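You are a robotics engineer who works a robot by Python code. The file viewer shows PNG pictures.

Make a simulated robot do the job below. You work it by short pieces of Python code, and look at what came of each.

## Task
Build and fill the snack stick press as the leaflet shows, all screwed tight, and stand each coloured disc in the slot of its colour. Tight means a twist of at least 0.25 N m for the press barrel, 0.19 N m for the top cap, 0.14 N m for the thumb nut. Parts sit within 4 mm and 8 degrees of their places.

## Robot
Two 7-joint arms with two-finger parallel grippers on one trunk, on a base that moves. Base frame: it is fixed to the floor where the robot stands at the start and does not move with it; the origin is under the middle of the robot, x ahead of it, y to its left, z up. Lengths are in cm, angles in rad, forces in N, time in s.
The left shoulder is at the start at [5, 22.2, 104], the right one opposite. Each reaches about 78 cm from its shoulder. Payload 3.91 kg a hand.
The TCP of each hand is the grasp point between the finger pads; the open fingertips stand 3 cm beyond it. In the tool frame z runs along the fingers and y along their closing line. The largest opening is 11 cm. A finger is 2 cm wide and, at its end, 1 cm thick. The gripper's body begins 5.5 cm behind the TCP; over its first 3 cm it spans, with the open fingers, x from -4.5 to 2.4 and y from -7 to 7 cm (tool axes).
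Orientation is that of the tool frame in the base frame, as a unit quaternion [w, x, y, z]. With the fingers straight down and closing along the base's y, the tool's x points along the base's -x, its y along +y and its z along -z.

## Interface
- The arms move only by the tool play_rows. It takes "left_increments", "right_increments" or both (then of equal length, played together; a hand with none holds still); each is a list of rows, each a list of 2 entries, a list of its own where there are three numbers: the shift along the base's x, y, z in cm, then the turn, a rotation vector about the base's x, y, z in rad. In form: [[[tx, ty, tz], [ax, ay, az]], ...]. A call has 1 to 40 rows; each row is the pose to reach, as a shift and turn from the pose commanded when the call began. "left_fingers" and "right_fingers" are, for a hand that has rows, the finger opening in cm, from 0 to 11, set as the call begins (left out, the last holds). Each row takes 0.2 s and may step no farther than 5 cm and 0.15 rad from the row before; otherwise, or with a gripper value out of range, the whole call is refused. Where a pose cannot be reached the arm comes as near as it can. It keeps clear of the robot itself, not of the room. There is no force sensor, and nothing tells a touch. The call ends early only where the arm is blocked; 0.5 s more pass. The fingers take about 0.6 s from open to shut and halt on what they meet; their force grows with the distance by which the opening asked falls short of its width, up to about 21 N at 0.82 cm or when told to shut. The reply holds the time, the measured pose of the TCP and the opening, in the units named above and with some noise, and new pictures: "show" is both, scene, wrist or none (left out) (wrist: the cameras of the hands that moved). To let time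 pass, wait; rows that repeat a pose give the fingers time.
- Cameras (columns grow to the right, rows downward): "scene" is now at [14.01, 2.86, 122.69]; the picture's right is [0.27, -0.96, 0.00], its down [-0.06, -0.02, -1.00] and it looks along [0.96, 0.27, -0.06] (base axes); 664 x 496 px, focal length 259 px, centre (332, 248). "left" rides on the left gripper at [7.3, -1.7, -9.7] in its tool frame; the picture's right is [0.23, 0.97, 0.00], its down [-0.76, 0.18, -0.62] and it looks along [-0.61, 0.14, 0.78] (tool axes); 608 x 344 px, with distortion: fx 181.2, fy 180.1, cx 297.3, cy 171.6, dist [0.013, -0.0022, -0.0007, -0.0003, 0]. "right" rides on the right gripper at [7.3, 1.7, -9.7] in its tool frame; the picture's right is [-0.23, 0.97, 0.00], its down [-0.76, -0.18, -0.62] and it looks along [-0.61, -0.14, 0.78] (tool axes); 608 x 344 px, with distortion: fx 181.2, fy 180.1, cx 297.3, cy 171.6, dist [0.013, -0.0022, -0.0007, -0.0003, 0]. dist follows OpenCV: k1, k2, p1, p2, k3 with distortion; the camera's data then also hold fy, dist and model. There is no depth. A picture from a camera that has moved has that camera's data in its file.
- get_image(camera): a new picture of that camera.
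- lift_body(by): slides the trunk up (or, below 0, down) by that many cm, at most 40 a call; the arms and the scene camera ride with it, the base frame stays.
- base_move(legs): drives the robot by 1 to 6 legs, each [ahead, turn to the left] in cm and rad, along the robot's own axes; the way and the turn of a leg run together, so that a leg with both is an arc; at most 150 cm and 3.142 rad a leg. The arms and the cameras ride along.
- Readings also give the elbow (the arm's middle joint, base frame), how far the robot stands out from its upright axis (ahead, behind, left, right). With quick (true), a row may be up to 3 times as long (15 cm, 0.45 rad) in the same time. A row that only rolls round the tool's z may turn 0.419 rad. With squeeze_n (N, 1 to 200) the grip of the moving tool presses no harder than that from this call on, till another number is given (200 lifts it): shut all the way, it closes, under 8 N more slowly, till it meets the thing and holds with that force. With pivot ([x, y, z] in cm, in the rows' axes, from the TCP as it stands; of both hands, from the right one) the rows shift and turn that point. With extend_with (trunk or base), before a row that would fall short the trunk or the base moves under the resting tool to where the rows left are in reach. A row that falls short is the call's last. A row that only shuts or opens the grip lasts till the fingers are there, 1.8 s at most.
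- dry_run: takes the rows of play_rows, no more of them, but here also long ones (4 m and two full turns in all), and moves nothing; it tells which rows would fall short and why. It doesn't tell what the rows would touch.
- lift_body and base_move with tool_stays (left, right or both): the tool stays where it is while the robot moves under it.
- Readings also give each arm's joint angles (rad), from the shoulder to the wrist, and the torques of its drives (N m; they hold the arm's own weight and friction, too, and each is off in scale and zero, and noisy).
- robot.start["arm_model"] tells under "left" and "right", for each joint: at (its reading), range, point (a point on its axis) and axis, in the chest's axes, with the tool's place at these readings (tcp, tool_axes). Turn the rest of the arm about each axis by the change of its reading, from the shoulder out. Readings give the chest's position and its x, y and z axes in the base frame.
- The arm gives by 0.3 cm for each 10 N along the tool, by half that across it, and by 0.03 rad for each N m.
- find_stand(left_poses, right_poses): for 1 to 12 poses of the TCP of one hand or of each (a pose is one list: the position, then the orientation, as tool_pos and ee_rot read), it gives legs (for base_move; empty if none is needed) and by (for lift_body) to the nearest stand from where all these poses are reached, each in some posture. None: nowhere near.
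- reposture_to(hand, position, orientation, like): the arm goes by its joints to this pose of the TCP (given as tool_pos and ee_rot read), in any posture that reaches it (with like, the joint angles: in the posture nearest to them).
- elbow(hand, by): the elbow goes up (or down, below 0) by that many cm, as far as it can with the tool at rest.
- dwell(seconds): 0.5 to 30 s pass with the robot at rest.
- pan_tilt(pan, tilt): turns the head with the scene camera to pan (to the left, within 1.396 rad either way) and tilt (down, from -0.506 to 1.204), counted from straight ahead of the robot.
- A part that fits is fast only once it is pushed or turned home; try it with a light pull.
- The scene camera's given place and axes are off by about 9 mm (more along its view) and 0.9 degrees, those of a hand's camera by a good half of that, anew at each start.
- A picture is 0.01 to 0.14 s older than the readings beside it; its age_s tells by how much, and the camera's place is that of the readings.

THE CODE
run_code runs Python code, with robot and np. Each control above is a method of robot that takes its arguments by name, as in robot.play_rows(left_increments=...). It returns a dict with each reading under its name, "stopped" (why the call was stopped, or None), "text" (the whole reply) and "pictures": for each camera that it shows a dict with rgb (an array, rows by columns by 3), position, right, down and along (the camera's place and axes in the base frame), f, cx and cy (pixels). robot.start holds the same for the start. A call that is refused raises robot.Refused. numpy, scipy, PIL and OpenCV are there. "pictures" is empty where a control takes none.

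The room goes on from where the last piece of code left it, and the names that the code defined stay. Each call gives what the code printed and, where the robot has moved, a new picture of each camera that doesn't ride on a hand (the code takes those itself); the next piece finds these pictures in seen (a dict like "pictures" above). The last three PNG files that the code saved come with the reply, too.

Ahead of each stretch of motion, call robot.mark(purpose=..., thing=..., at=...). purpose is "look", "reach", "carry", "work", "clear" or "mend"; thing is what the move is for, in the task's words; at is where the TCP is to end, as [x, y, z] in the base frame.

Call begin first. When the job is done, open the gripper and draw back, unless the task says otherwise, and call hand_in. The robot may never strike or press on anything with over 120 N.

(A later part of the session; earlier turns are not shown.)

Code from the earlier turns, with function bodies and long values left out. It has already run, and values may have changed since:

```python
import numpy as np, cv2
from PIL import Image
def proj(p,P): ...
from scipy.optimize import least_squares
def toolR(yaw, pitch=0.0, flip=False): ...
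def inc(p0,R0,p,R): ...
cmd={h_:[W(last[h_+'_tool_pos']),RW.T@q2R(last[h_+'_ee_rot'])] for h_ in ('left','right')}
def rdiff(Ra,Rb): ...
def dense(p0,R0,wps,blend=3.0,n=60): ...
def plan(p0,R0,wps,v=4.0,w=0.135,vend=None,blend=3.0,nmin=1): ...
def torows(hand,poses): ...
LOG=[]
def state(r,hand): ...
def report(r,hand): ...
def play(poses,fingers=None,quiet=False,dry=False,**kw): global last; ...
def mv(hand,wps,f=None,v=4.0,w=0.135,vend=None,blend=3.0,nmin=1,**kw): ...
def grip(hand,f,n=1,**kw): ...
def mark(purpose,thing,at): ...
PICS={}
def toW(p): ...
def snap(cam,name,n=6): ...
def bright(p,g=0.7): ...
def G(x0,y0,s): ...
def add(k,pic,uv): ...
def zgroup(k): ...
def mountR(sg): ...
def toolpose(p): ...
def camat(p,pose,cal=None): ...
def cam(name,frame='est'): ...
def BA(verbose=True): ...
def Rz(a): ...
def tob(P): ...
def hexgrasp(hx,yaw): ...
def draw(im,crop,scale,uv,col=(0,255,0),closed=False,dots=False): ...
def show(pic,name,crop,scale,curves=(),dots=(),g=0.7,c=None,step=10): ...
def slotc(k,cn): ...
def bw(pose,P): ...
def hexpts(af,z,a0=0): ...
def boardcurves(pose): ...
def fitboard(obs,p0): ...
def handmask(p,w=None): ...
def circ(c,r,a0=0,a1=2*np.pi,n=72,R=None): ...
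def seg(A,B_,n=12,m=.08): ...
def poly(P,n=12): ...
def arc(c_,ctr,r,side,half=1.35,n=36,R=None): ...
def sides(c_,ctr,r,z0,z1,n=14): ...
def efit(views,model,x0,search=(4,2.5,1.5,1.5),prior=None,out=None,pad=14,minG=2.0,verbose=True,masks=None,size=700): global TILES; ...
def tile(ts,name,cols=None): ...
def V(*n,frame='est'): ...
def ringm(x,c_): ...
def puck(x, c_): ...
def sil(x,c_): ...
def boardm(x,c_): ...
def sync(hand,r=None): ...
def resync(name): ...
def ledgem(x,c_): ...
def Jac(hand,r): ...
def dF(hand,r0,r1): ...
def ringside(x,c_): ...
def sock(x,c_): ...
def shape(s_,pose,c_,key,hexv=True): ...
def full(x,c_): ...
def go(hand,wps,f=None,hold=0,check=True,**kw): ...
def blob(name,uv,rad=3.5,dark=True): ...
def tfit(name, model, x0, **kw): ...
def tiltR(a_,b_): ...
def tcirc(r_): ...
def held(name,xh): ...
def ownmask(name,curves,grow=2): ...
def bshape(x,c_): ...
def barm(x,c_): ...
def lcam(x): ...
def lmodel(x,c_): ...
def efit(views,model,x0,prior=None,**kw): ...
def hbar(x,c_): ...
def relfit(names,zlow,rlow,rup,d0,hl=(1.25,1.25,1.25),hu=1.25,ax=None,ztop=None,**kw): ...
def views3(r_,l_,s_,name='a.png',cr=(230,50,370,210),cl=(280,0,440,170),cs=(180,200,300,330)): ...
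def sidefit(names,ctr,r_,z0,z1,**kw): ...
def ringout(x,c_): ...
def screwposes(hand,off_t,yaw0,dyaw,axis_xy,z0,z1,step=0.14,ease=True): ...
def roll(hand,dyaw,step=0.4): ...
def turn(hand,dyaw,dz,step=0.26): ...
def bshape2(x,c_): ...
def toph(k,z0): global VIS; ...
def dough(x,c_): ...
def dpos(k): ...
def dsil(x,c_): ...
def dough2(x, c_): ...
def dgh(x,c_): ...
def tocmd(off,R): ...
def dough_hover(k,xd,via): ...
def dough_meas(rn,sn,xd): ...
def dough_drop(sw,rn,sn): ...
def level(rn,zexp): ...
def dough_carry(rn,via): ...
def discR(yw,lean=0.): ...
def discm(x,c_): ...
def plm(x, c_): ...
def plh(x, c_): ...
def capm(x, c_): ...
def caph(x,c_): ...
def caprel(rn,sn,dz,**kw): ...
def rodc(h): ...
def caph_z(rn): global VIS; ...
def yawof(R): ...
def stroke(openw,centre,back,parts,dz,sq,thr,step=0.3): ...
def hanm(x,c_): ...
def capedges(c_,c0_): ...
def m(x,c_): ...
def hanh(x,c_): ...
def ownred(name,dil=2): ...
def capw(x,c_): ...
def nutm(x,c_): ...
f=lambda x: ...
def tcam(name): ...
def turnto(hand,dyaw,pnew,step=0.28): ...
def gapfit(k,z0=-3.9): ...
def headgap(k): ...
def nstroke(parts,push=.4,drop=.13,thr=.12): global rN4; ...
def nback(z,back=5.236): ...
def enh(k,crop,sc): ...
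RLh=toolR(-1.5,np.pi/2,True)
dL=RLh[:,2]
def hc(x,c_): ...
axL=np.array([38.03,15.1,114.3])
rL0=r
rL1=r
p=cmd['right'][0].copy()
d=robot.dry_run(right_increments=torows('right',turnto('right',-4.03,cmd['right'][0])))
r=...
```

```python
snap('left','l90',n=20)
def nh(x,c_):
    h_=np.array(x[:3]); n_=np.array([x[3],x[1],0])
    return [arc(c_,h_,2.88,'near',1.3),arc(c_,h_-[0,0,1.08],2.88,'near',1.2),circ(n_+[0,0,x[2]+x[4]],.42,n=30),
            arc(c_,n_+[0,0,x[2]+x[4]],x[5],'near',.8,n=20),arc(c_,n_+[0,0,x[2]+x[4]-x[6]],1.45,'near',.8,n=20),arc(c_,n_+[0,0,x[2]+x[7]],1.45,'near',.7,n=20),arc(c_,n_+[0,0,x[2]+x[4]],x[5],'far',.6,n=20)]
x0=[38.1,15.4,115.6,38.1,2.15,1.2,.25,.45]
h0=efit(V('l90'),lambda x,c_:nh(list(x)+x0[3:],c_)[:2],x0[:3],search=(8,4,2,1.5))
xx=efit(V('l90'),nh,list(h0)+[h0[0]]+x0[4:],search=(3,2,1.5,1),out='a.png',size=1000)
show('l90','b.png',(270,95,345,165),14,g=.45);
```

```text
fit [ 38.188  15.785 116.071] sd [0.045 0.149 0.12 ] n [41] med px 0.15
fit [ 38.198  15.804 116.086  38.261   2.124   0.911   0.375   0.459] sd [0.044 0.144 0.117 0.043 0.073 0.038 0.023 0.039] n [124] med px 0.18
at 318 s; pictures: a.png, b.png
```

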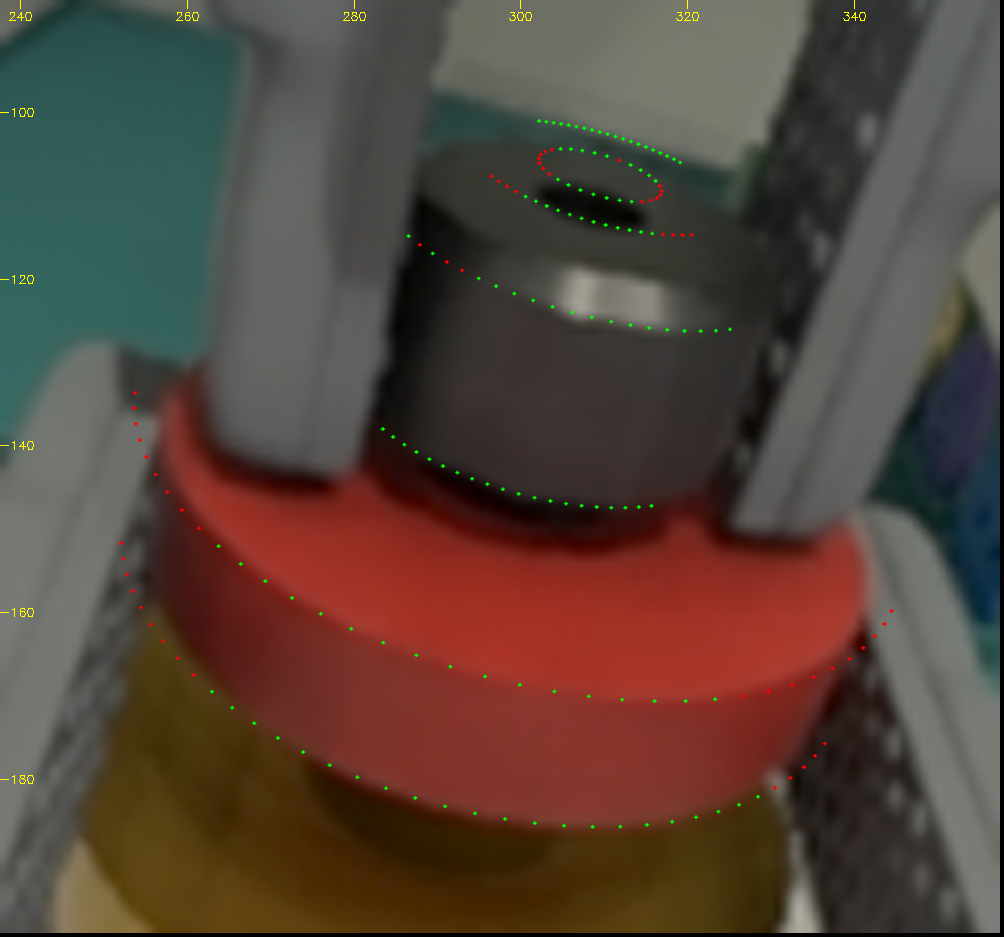

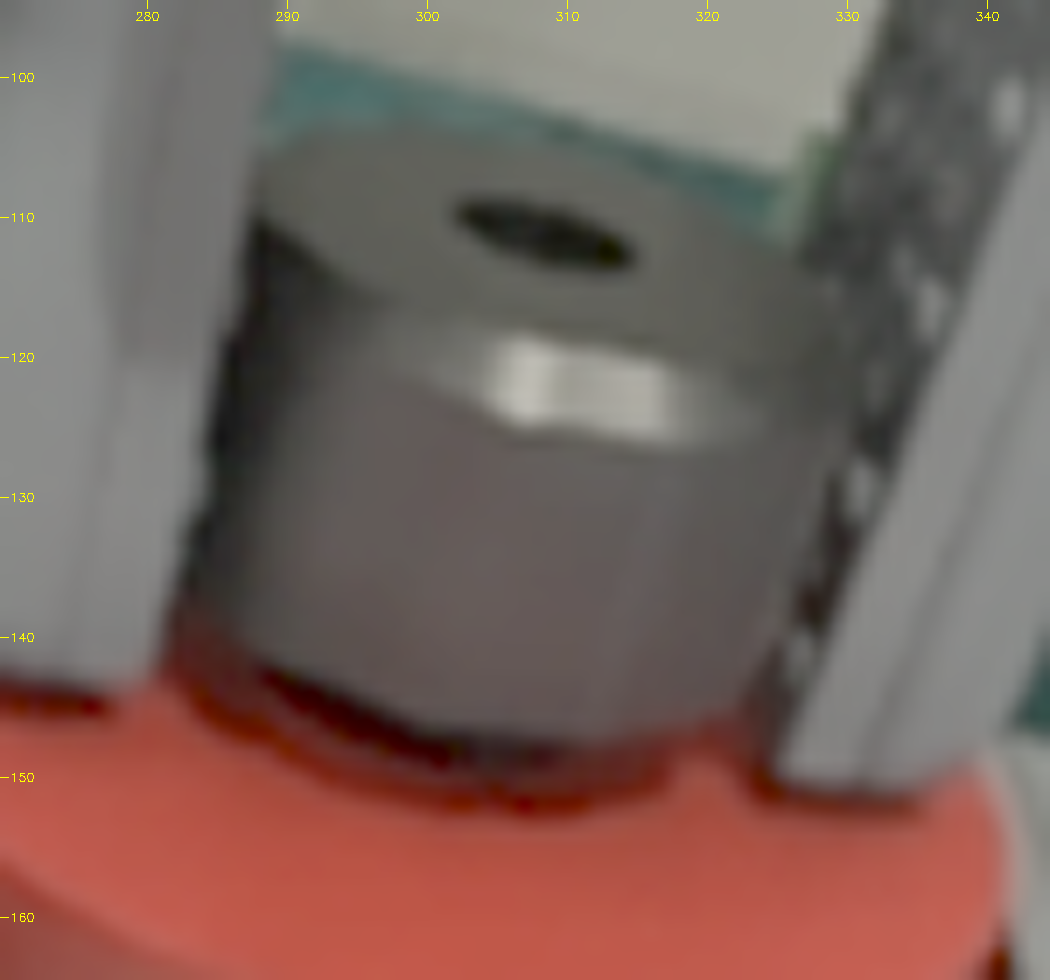

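```python
c_=cam('l90')
def dcurve(P,uv):
    q=proj(c_,P); return np.linalg.norm(q-uv,axis=1).min()
def near(ctr,r): return arc(c_,ctr,r,'near',1.75,n=900)[0]
top=[(257.5,136),(341.5,156),(300,168.3),(315,170.4),(280,161.3),(330,169),(263,149.5)]; bot=[(305,185.5),(280,179.3),(325,183.3)]
def rs(x):
    h_=x[:3]; return [dcurve(near(h_,2.88),u) for u in top]+[dcurve(near(h_-[0,0,x[3]],2.88),u) for u in bot]
s=least_squares(rs,[38.1,15.2,115.6,1.08],diff_step=1e-4); print(s.x,s.fun); h_=s.x[:3]
def zfor(r,uv):
    zs=np.arange(-.5,3,.01); return zs[np.argmin([dcurve(arc(c_,h_+[0,0,z],r,'near',1.,n=200)[0] if r else (h_+[0,0,z])[None],uv) for z in zs])]
print('hole',zfor(0,(308.5,111.2)),'face edge r1.25',zfor(1.25,(310,119)),'side top',zfor(1.46,(309,125)),'side bottom',zfor(1.46,(305,147.3)),'under r1.25',zfor(1.25,(304,149.6)))
show('l90','b.png',(250,95,350,195),9,g=.45,curves=[circ(h_,2.88)[0],circ(h_,1.25)[0],circ(h_+[0,0,.3],1.46)[0]]);
```

```text
[ 38.088  15.027 115.523   1.219] [0.263 0.427 0.271 0.076 0.335 0.476 0.084 0.181 0.285 0.576]
hole 2.2100000000000026 face edge r1.25 2.2400000000000024 side top 1.9800000000000022 side bottom 0.570000000000001 under r1.25 0.2800000000000007
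at 318 s; pictures: b.png
```

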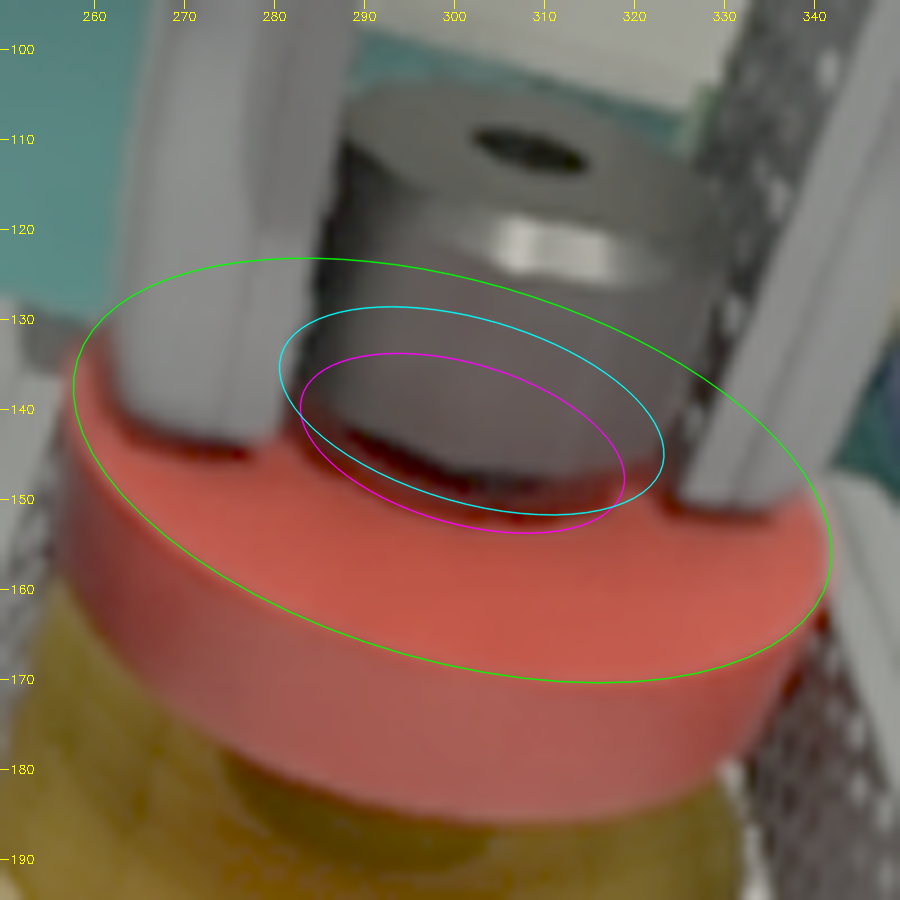

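```python
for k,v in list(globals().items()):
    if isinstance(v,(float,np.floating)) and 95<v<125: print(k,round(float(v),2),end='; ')
print()
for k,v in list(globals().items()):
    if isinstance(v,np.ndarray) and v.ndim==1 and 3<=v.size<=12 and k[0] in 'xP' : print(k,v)
ks=['s50','s51','s52','s53','s55','s56','s57','s58']
tile([cv2.resize(bright(PICS[k],.7),None,fx=.72,fy=.72,interpolation=cv2.INTER_AREA) for k in ks if k in PICS],'a.png',4)
```

```text
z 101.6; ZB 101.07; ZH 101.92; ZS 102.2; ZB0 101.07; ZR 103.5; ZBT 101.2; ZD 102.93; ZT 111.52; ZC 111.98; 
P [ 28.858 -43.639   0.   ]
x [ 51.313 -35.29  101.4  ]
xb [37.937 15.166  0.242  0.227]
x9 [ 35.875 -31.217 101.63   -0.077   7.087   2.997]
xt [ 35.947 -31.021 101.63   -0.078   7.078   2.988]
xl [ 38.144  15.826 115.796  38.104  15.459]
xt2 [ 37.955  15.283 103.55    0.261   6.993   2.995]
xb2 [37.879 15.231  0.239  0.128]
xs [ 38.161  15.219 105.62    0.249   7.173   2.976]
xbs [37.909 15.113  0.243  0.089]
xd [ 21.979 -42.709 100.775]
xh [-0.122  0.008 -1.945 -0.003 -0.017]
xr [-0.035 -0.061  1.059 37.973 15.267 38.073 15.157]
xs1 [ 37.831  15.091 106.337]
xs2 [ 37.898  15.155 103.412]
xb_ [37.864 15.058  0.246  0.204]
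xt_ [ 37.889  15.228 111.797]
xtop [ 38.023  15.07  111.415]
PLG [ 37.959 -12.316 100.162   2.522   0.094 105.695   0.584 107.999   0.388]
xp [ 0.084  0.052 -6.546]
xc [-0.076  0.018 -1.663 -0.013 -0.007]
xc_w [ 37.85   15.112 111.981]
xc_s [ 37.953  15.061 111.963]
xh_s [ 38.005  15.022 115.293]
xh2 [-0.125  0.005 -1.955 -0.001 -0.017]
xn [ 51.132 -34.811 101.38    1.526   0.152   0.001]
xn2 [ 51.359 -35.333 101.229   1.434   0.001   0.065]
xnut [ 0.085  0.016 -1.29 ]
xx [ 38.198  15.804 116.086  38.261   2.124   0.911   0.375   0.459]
at 318 s; pictures: a.png
```

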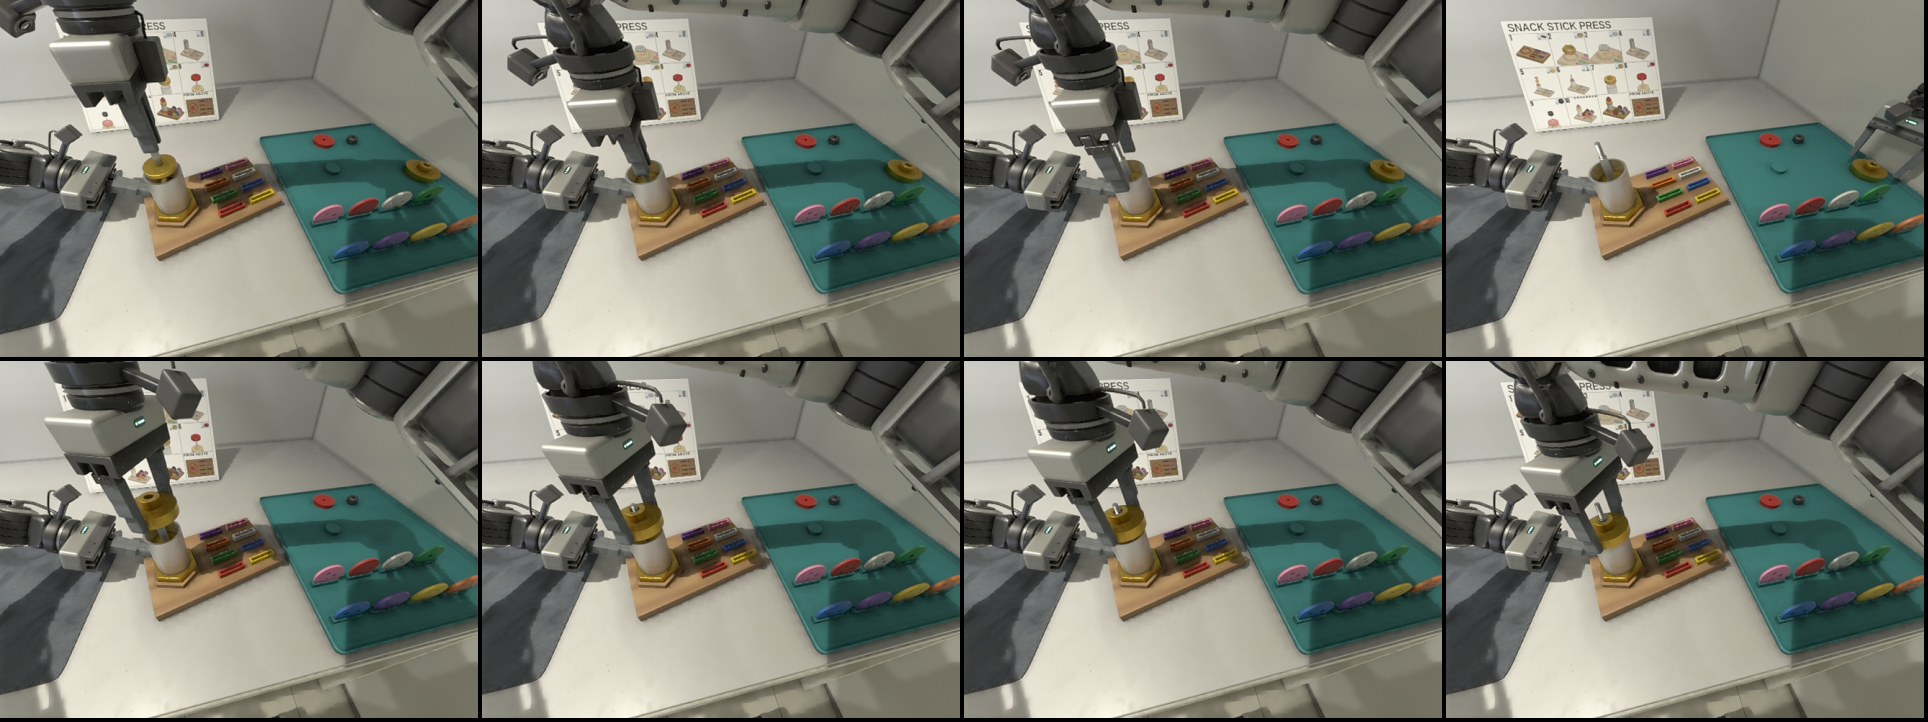

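```python
mark('mend','thumb nut',[38.0,15.1,120.95])
pR,RR=cmd['right']; pl=cmd['left'][0].copy()
pR=np.array([38.0,15.1,118.8])
rows_r=[(pR,RR)]*2+[(pR+[0,0,z_],RR) for z_ in (.3,.9,1.5,1.95,2.15)]
rows_l=[(pl,RLh)]*2+[(pl+[0,0,z_],RLh) for z_ in (.05,.15,.3,.38,.4)]
r=play({'right':rows_r,'left':rows_l},{'left':6.6}); rR5=r
snap('scene','s91'); snap('left','l91')
tile([show('l91',None,(220,40,380,200),5,g=.55),show('s91',None,(150,160,270,280),6.6,g=.55)],'b.png')
```

```text
right t=319.7 pos [ 38.132  15.063 120.92 ] err [ 0.132 -0.037 -0.03 ] rerr(mrad) [ 3.  3. -2.] grip 2.83 elbow [ 24.48   -9.807 145.32 ] 
   q [2.466, 0.003, -2.098, 1.489, -0.59, 1.321, 2.484] tau [10.89, 5.08, 3.01, -5.3, -0.29, -0.11, -0.04] chest z 122.7 
left t=319.7 pos [ 38.018  16.947 114.72 ] err [ 0.122 -0.048  0.02 ] rerr(mrad) [ 1. -1. -5.] grip 6.59 elbow [ 22.765  54.8   131.13 ] 
   q [-1.065, 2.276, 0.637, 2.072, 0.881, 0.759, -2.557] tau [9.65, 1.31, 5.25, -0.42, 0.43, 0.88, 0.02] chest z 122.7
at 320 s; pictures: scene, b.png
```

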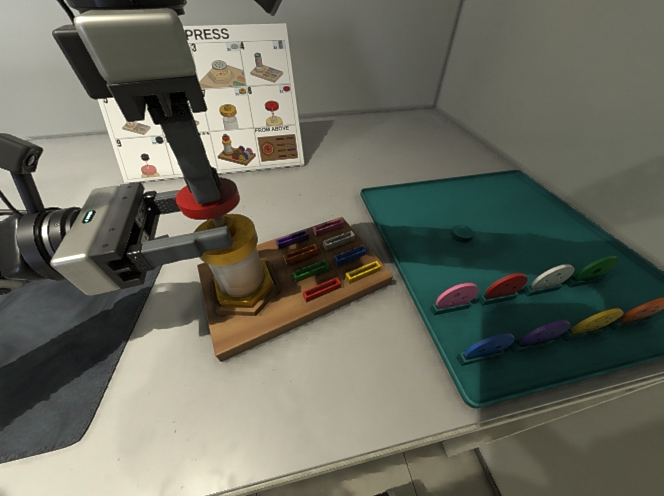

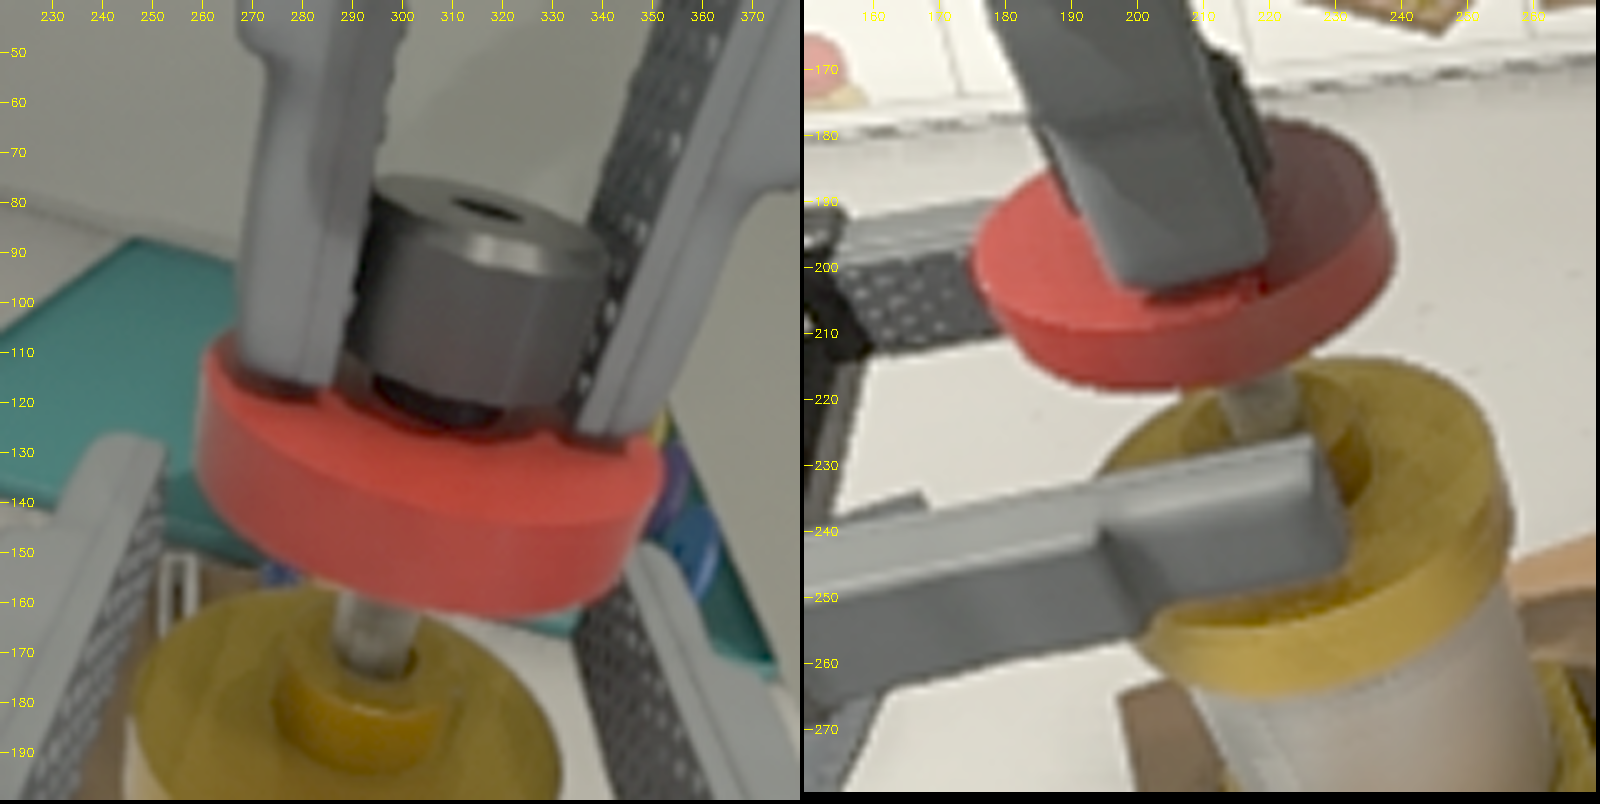

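```python
r=grip('left',0,squeeze_n=200); rL2=r; dF('right',rR5,r)
snap('scene','s92'); snap('left','l92')
tile([show('l92',None,(220,40,380,200),5,g=.55),show('s92',None,(150,160,270,280),6.6,g=.55)],'b.png')
```

```text
left t=320.4 pos [ 38.018  16.947 114.73 ] err [ 0.122 -0.048  0.03 ] rerr(mrad) [ 1. -1. -5.] grip 1.12 elbow [ 22.488  54.838 131.05 ] 
   q [-1.063, 2.274, 0.635, 2.072, 0.881, 0.759, -2.555] tau [10.04, 1.98, 5.26, -0.3, 0.41, 0.94, -0.01] chest z 122.7 
   force by hand (N) [ 0.7 -0.1 -0.1] torque [-0.01  0.06 -0.03]
at 320 s; pictures: scene, b.png
```

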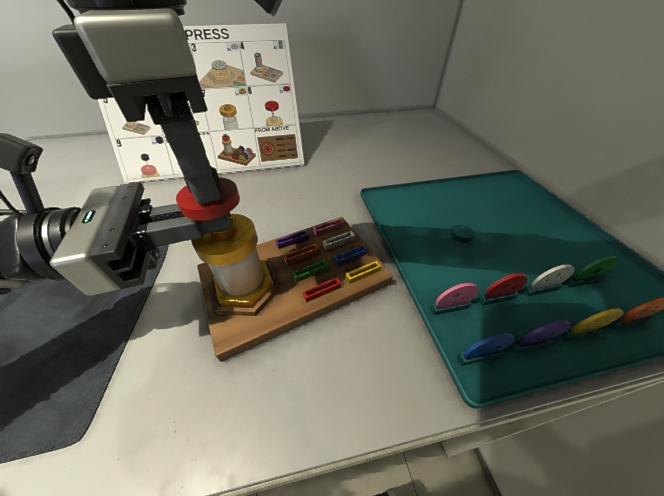

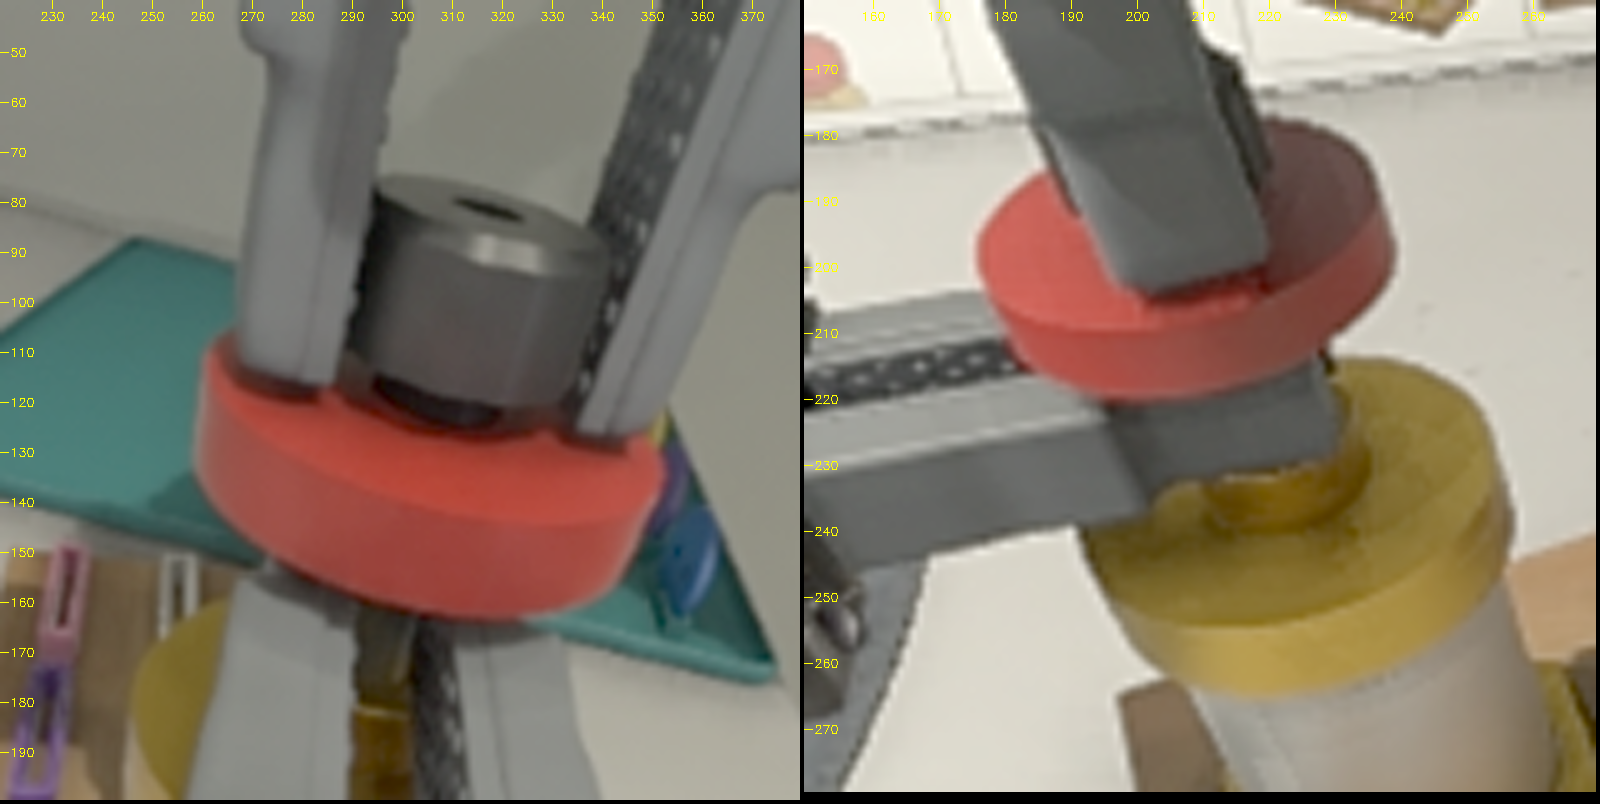

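```python
mark('work','thumb nut',[38.0,15.1,120.7])
pR,RR=cmd['right']
play({'right':[(pR,RR)]},{'right':4.3},quiet=True)
r=play({'right':roll('right',5.236)})
snap('left','l93')
rN4=grip('right',0,squeeze_n=200)
tight=False
for a_ in (1.3,1.3,1.3,1.336):
    r=play({'right':turnto('right',-a_,cmd['right'][0]-[0,0,.045],step=.28)})
    dF('left',rL2,r)
    if r['right_joint torques'][6]>.13 or r['stopped']: tight=True; break
snap('left','l94')
tile([show(k,None,(250,60,360,170),5.8,g=.5) for k in ('l92','l93','l94')],'b.png')
```

```text
right t=325.2 pos [ 37.929  15.255 120.91 ] err [-0.071  0.155 -0.04 ] rerr(mrad) [4. 3. 5.] grip 4.35 elbow [ 32.964 -12.495 133.37 ] 
   q [1.925, 0.11, -1.415, 1.492, -1.227, 1.78, -2.403] tau [11.53, 1.53, 4.85, -2.61, -0.06, 0.0, 0.01] chest z 122.7 
right t=325.7 pos [ 37.99   15.035 121.01 ] err [-0.01  -0.065  0.06 ] rerr(mrad) [2. 0. 5.] grip 2.8 elbow [ 32.964 -12.495 133.37 ] 
   q [1.925, 0.108, -1.417, 1.489, -1.227, 1.78, -2.405] tau [11.75, 1.41, 5.09, -2.24, 0.01, 0.04, -0.01] chest z 122.7 
right t=327.3 pos [ 38.112  15.147 120.94 ] err [0.112 0.047 0.035] rerr(mrad) [-3. -1.  3.] grip 2.8 elbow [ 31.906 -12.808 136.27 ] 
   q [2.032, 0.117, -1.552, 1.491, -1.121, 1.677, -1.147] tau [11.53, 2.6, 4.82, -2.49, 0.05, -0.09, 0.14] chest z 122.84 
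   force by hand (N) [ 1.7 -0.7  1.5] torque [-0.   -0.01 -0.02]
at 327 s; pictures: scene, b.png
```

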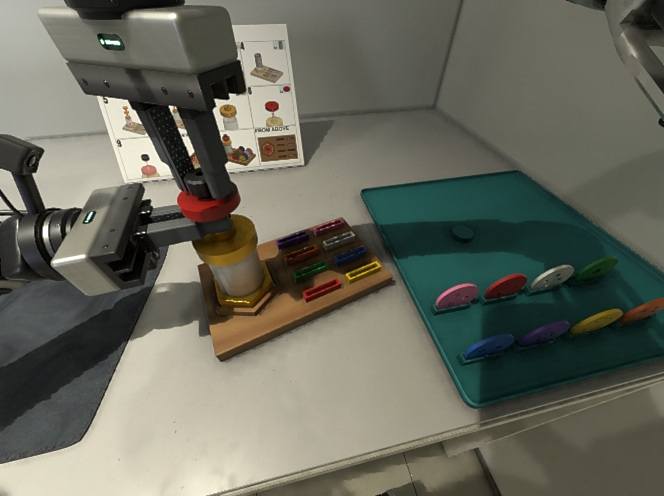

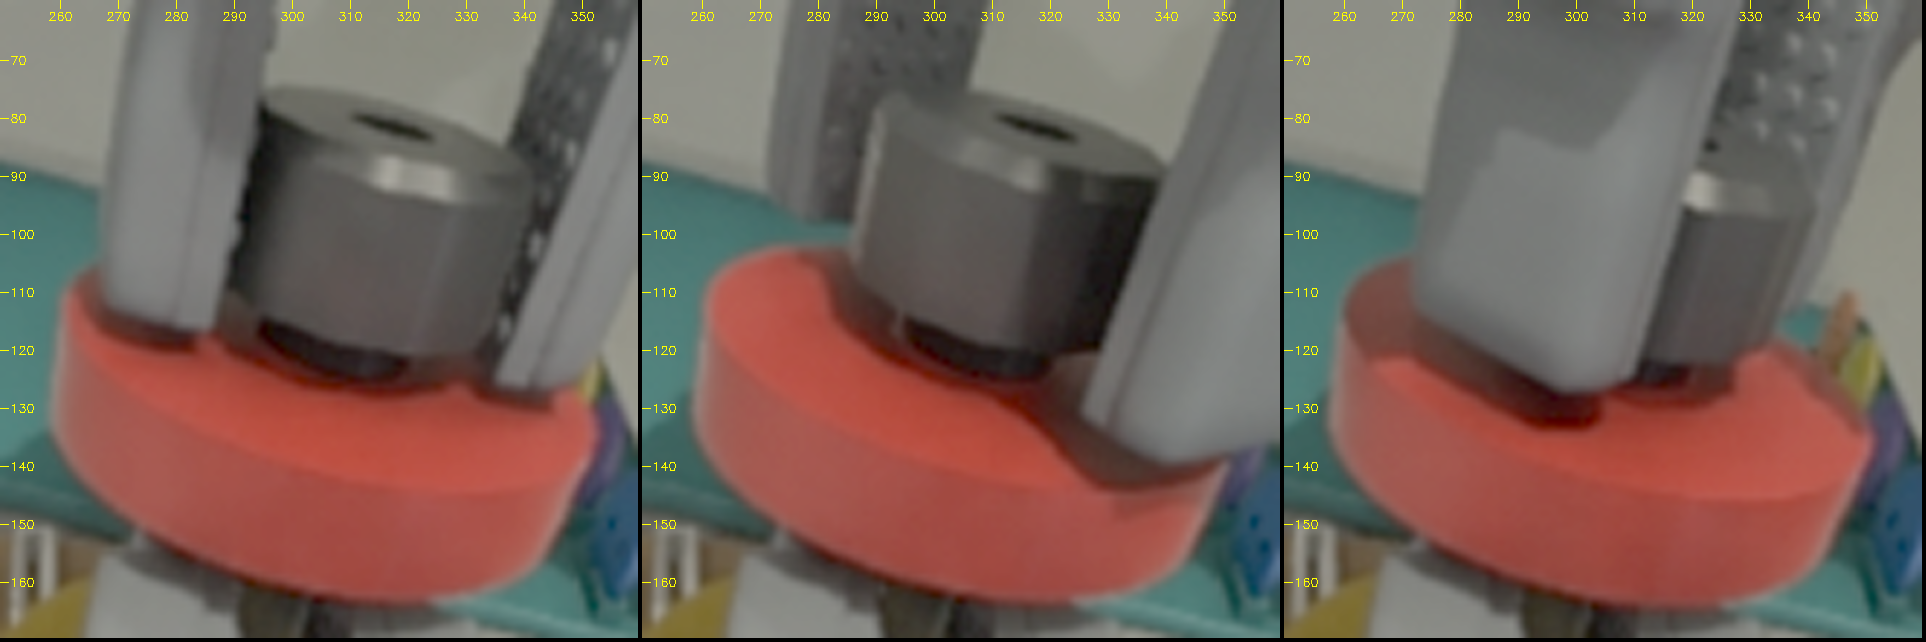

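```python
g=robot.get_image(camera='left'); print(list(g.keys())); print(g['text'][:1500])
# history of j7 torque
print([(r_['time_s'],r_['right_joint torques'][6]) for r_ in LOG if r_['time_s']>254])
```

```text
['stopped', 'text', 'taken', 'pictures']
taken
[(254.8, -0.03), (255.5, 0.04), (258.3, 0.04), (260.9, 0.03), (261.5, 0.01), (264.8, -0.03), (265.3, 0.03), (265.9, -0.06), (268.7, 0.04), (271.3, 0.05), (272.0, -0.04), (275.2, 0.02), (275.8, -0.03), (278.4, 0.04), (281.0, 0.03), (281.7, -0.04), (284.9, -0.04), (285.4, -0.05), (288.0, 0.05), (290.5, 0.05), (291.1, 0.03), (294.3, -0.02), (295.0, 0.04), (297.0, 0.08), (299.1, -0.04), (301.1, 0.08), (301.7, 0.01), (304.9, -0.03), (305.7, 0.0), (307.2, -0.02), (308.7, -0.03), (309.9, -0.03), (310.9, -0.02), (312.1, 0.06), (313.3, 0.07), (315.0, 0.05), (316.6, 0.06), (318.1, 0.06), (319.7, -0.04), (320.4, -0.01), (322.0, 0.02), (325.2, 0.01), (325.7, -0.01), (327.3, 0.14)]
at 327 s; pictures: none, as the robot has not moved
```

```python
for a_ in (.45,.45):
    r=play({'right':turnto('right',-a_,cmd['right'][0],step=.21)})
    dF('left',rL2,r); print('   left grip',r['left_gripper_width'],'left tau',r['left_joint torques'])
    if r['right_joint torques'][6]>.27 or r['stopped']: break
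snap('left','l95'); snap('right','r95')
tile([show(k,None,(250,60,360,170),5.8,g=.5) for k in ('l94','l95')]+[show('r95',None,(245,80,355,190),5.8,g=.5)],'b.png')
```

```text
right t=328.4 pos [ 38.127  15.184 120.93 ] err [0.127 0.084 0.025] rerr(mrad) [-3. -0.  4.] grip 2.8 elbow [ 31.122 -12.638 137.15 ] 
   q [2.082, 0.115, -1.616, 1.491, -1.066, 1.628, -0.721] tau [11.65, 2.2, 4.66, -2.99, 0.04, -0.06, 0.1] chest z 122.86 
   force by hand (N) [ 1.5 -0.4  0.8] torque [-0.07  0.01 -0.14]
   left grip 1.12 left tau [10.29, 2.08, 5.64, -0.79, 0.59, 1.06, 0.0]
right t=329.6 pos [ 38.121  15.143 120.94 ] err [0.121 0.043 0.035] rerr(mrad) [0. 0. 2.] grip 2.8 elbow [ 30.622 -12.724 138.19 ] 
   q [2.126, 0.113, -1.667, 1.491, -1.021, 1.592, -0.291] tau [11.91, 2.28, 4.89, -3.69, 0.08, 0.02, 0.07] chest z 122.86 
   force by hand (N) [0.6 1.1 0.5] torque [ 0.03 -0.03  0.1 ]
   left grip 1.12 left tau [10.17, 1.3, 5.36, -0.75, 0.54, 0.87, -0.04]
at 330 s; pictures: scene, b.png
```

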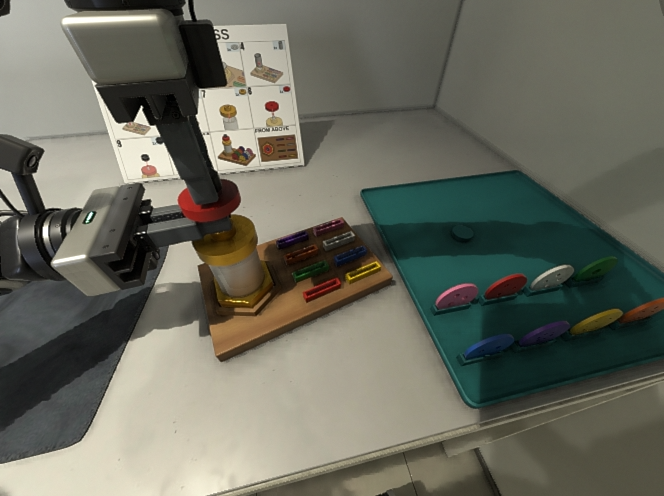

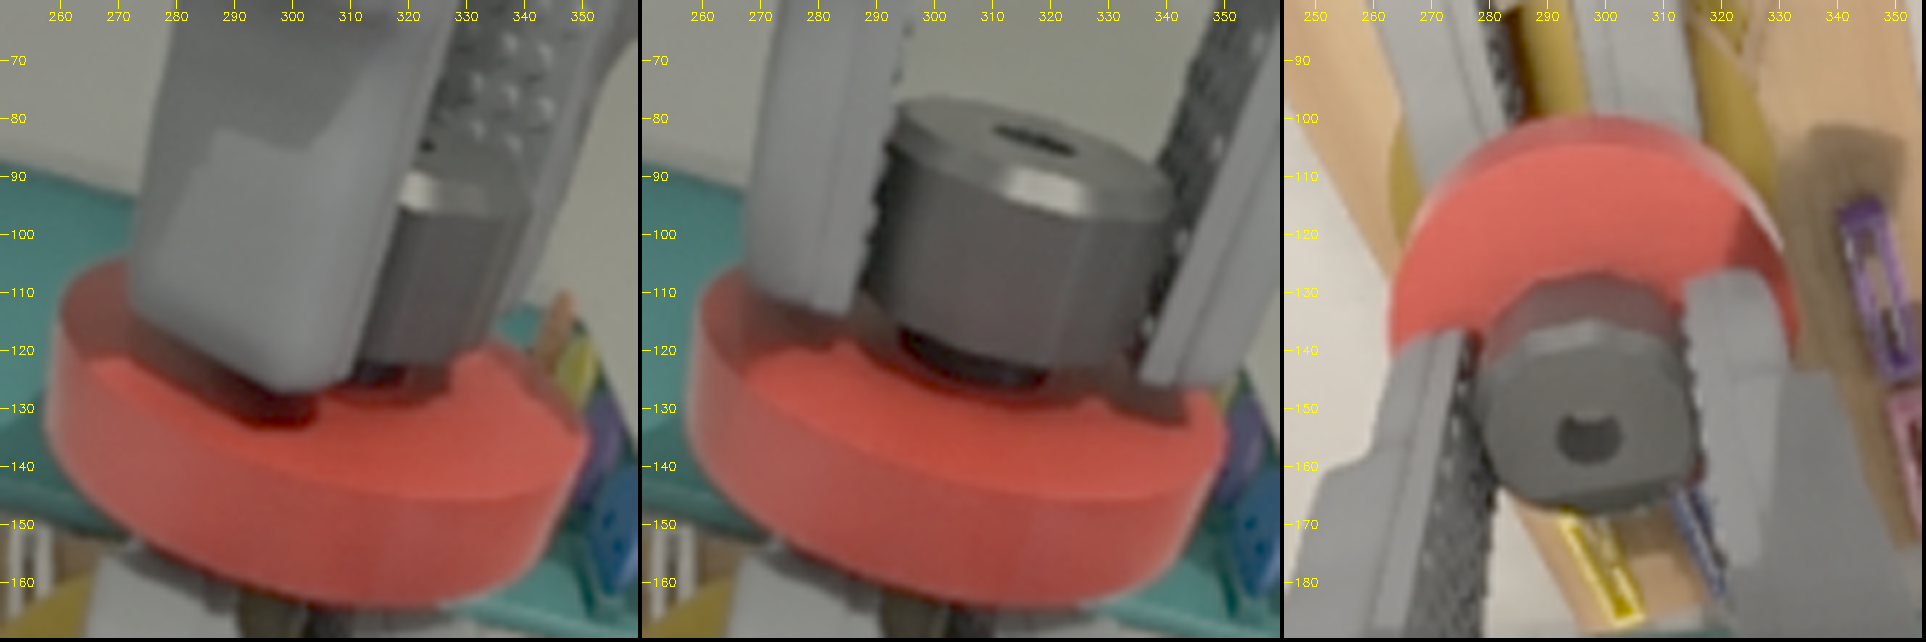

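```python
snap('left','l95',n=20)
def nutfit(k,h0,hz=2.2):
    def hm(x,c_):
        R=tiltR(x[3],x[4]); h_=np.array(x[:3]); return [arc(c_,h_,2.88,'near',1.75,R=R,n=60),arc(c_,h_-1.2*R[:,2],2.88,'near',1.3,R=R)]
    h=efit(V(k),hm,list(h0)+[0,0],search=(5,3,2,1.5),prior=lambda x:[x[3]/.01,x[4]/.01,(x[1]-h0[1])/.03],verbose=False); T=TILES[0]
    def nm(x,c_):
        n_=np.array([x[0],h[1],h[2]]); return [circ(n_+[0,0,x[1]],.42,n=30)]
    n=efit(V(k),nm,[h[0],hz],search=(3,2,1.5,1),verbose=False)
    print(k,'handle',h,'nut',n)
    n_=np.array([n[0],h[1],h[2]])
    return show(k,None,(275,68,350,138),8.5,g=.4,curves=[circ(n_+[0,0,n[1]],.42)[0],arc(cam(k),n_,.8,'near',1.5)[0],arc(cam(k),h[:3],2.88,'near',1.5)[0]])
T=[nutfit(k,[38.1,15.05,117.55]) for k in ('l92','l93','l95')]
tile(T+[show(k,None,(275,68,350,138),8.5,g=.4) for k in ('l92','l93','l95')],'a.png',3)
```

```text
l92 handle [ 38.176  15.115 117.547   0.013   0.014] nut [38.249  2.226]
l93 handle [ 38.181  15.092 117.546   0.01    0.006] nut [38.229  2.21 ]
l95 handle [ 38.257  15.054 117.455   0.01    0.004] nut [38.233  2.219]
at 330 s; pictures: a.png
```

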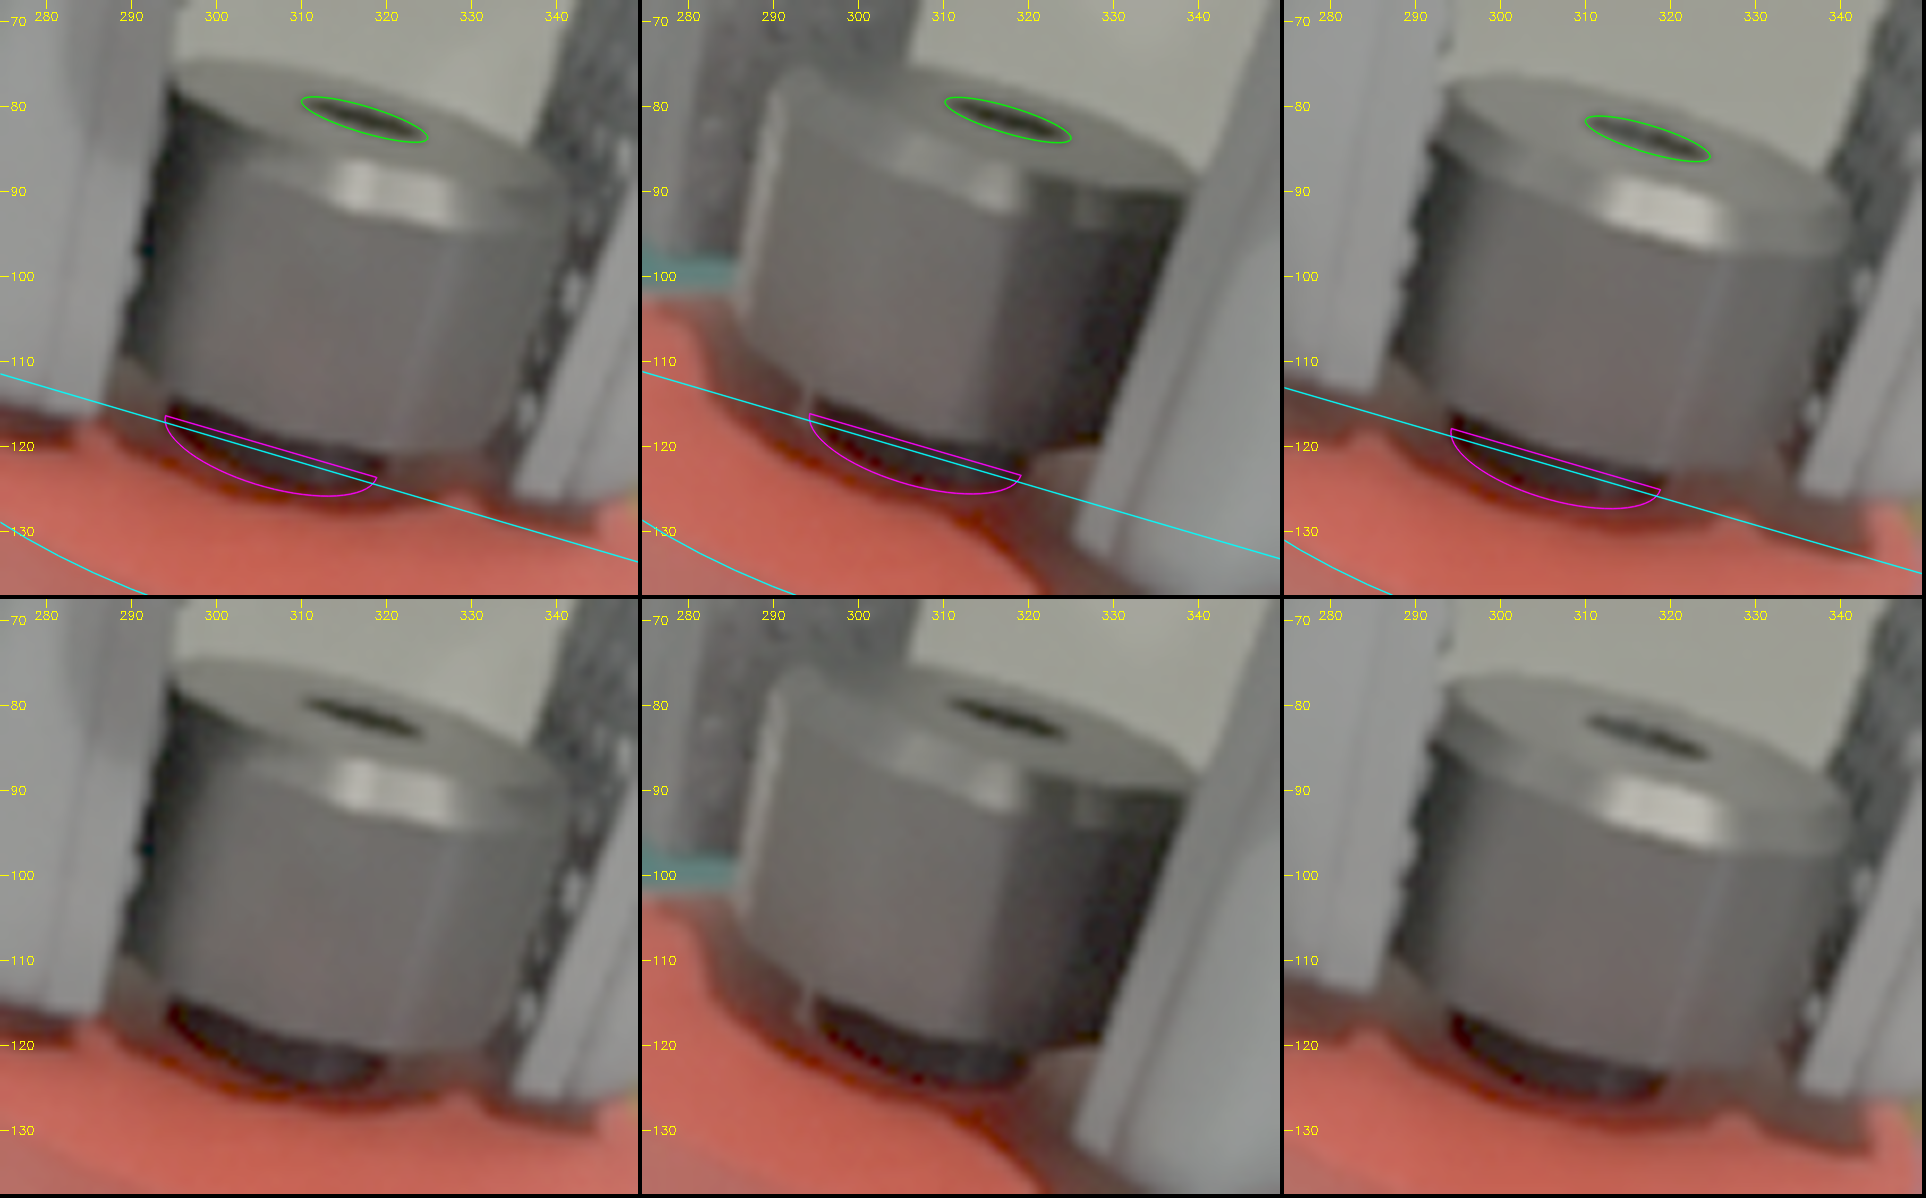

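```python
ts_=[]
for i in range(4):
    r=robot.dwell(seconds=.5); last=r; ts_.append((r['time_s'],r['right_joint torques'][6],r['right_joint angles'][6],r['left_joint torques'][4:]))
for t_ in ts_: print(t_)
print([(r_['time_s'],r_['right_joint torques'][6]) for r_ in LOG if r_['right_joint torques'][6]>.1 or r_['right_joint torques'][6]<-.1])
free=[r_['right_joint torques'][6] for r_ in LOG if abs(r_['right_joint torques'][6])<.1]; print(np.mean(free),np.std(free),len(free))
```

```text
(330.1, 0.02, -0.291, [0.65, 0.86, 0.0])
(330.6, 0.01, -0.291, [0.65, 0.88, 0.02])
(331.1, 0.02, -0.291, [0.66, 0.89, 0.01])
(331.6, -0.01, -0.291, [0.65, 0.91, 0.01])
[(24.8, -0.13), (27.3, -0.35), (31.9, -0.21), (123.2, 0.26), (124.1, 0.41), (124.9, 0.32), (125.8, 0.69), (227.4, 0.25), (228.6, 0.35), (229.3, 0.57), (327.3, 0.14)]
0.0016216216216216224 0.03902622219728634 148
at 332 s; pictures: scene
```

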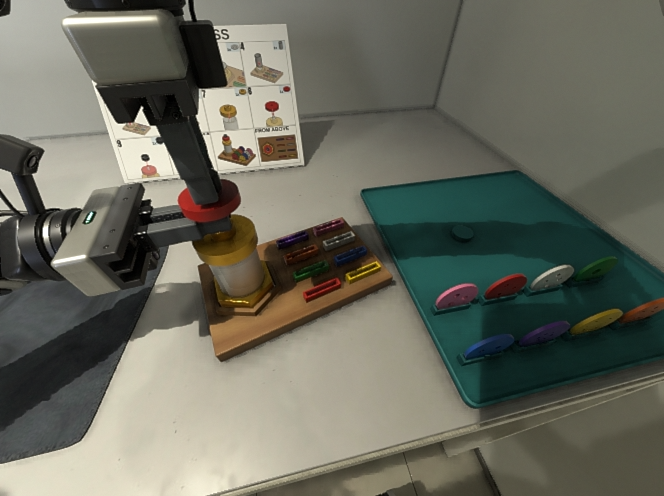

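```python
def creep(rate,n):
    p,R=cmd['right']; t0=last['time_s']
    r=play({'right':[(p,Rz(-rate*(i+1))@R) for i in range(n)]},quiet=True)
    print('rate',rate,'dt',round(r['time_s']-t0,2),'rows',n*.2,'j7',r['right_joint angles'][6],'tau7',r['right_joint torques'][6],'yaw lag',round(rdiff(state(r,'right')[1],cmd['right'][1])[2],4),'left',r['left_joint torques'][4:])
    return r
r=creep(.02,6); r=creep(.01,5); r=creep(.04,4)
```

```text
rate 0.02 dt 1.6 rows 1.2000000000000002 j7 -0.18 tau7 0.14 yaw lag 0.0045 left [0.69, 0.95, 0.01]
rate 0.01 dt 1.3 rows 1.0 j7 -0.141 tau7 0.09 yaw lag 0.0068 left [0.94, 0.78, 0.07]
rate 0.04 dt 1.1 rows 0.8 j7 0.007 tau7 0.1 yaw lag 0.0087 left [0.8, 0.83, -0.02]
at 336 s; pictures: scene
```

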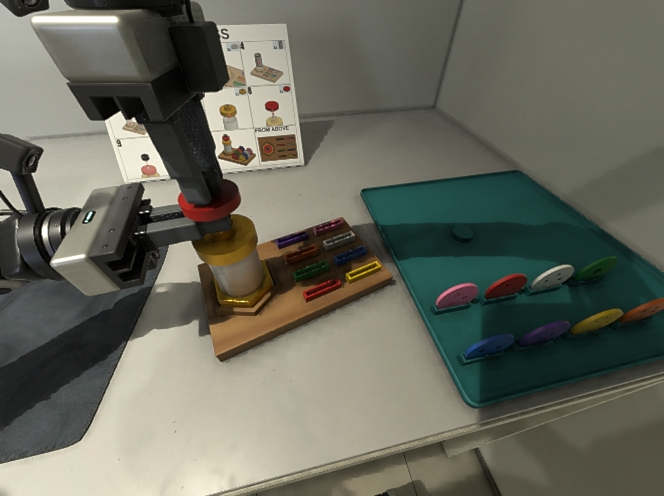

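```python
tile([show('s50',None,(170,150,290,290),5,g=.6),show('r48',None,(220,40,380,200),4.4,g=.6),show('r49',None,(220,40,380,200),4.4,g=.6)],'a.png')
print(cmd['right'][0],cmd['left'][0],last['right_joint angles'])
```

```text
[ 38.     15.1   120.905] [ 37.896  16.995 114.7  ] [2.175, 0.11, -1.728, 1.496, -0.969, 1.545, 0.007]
at 336 s; pictures: none, as the robot has not moved
```

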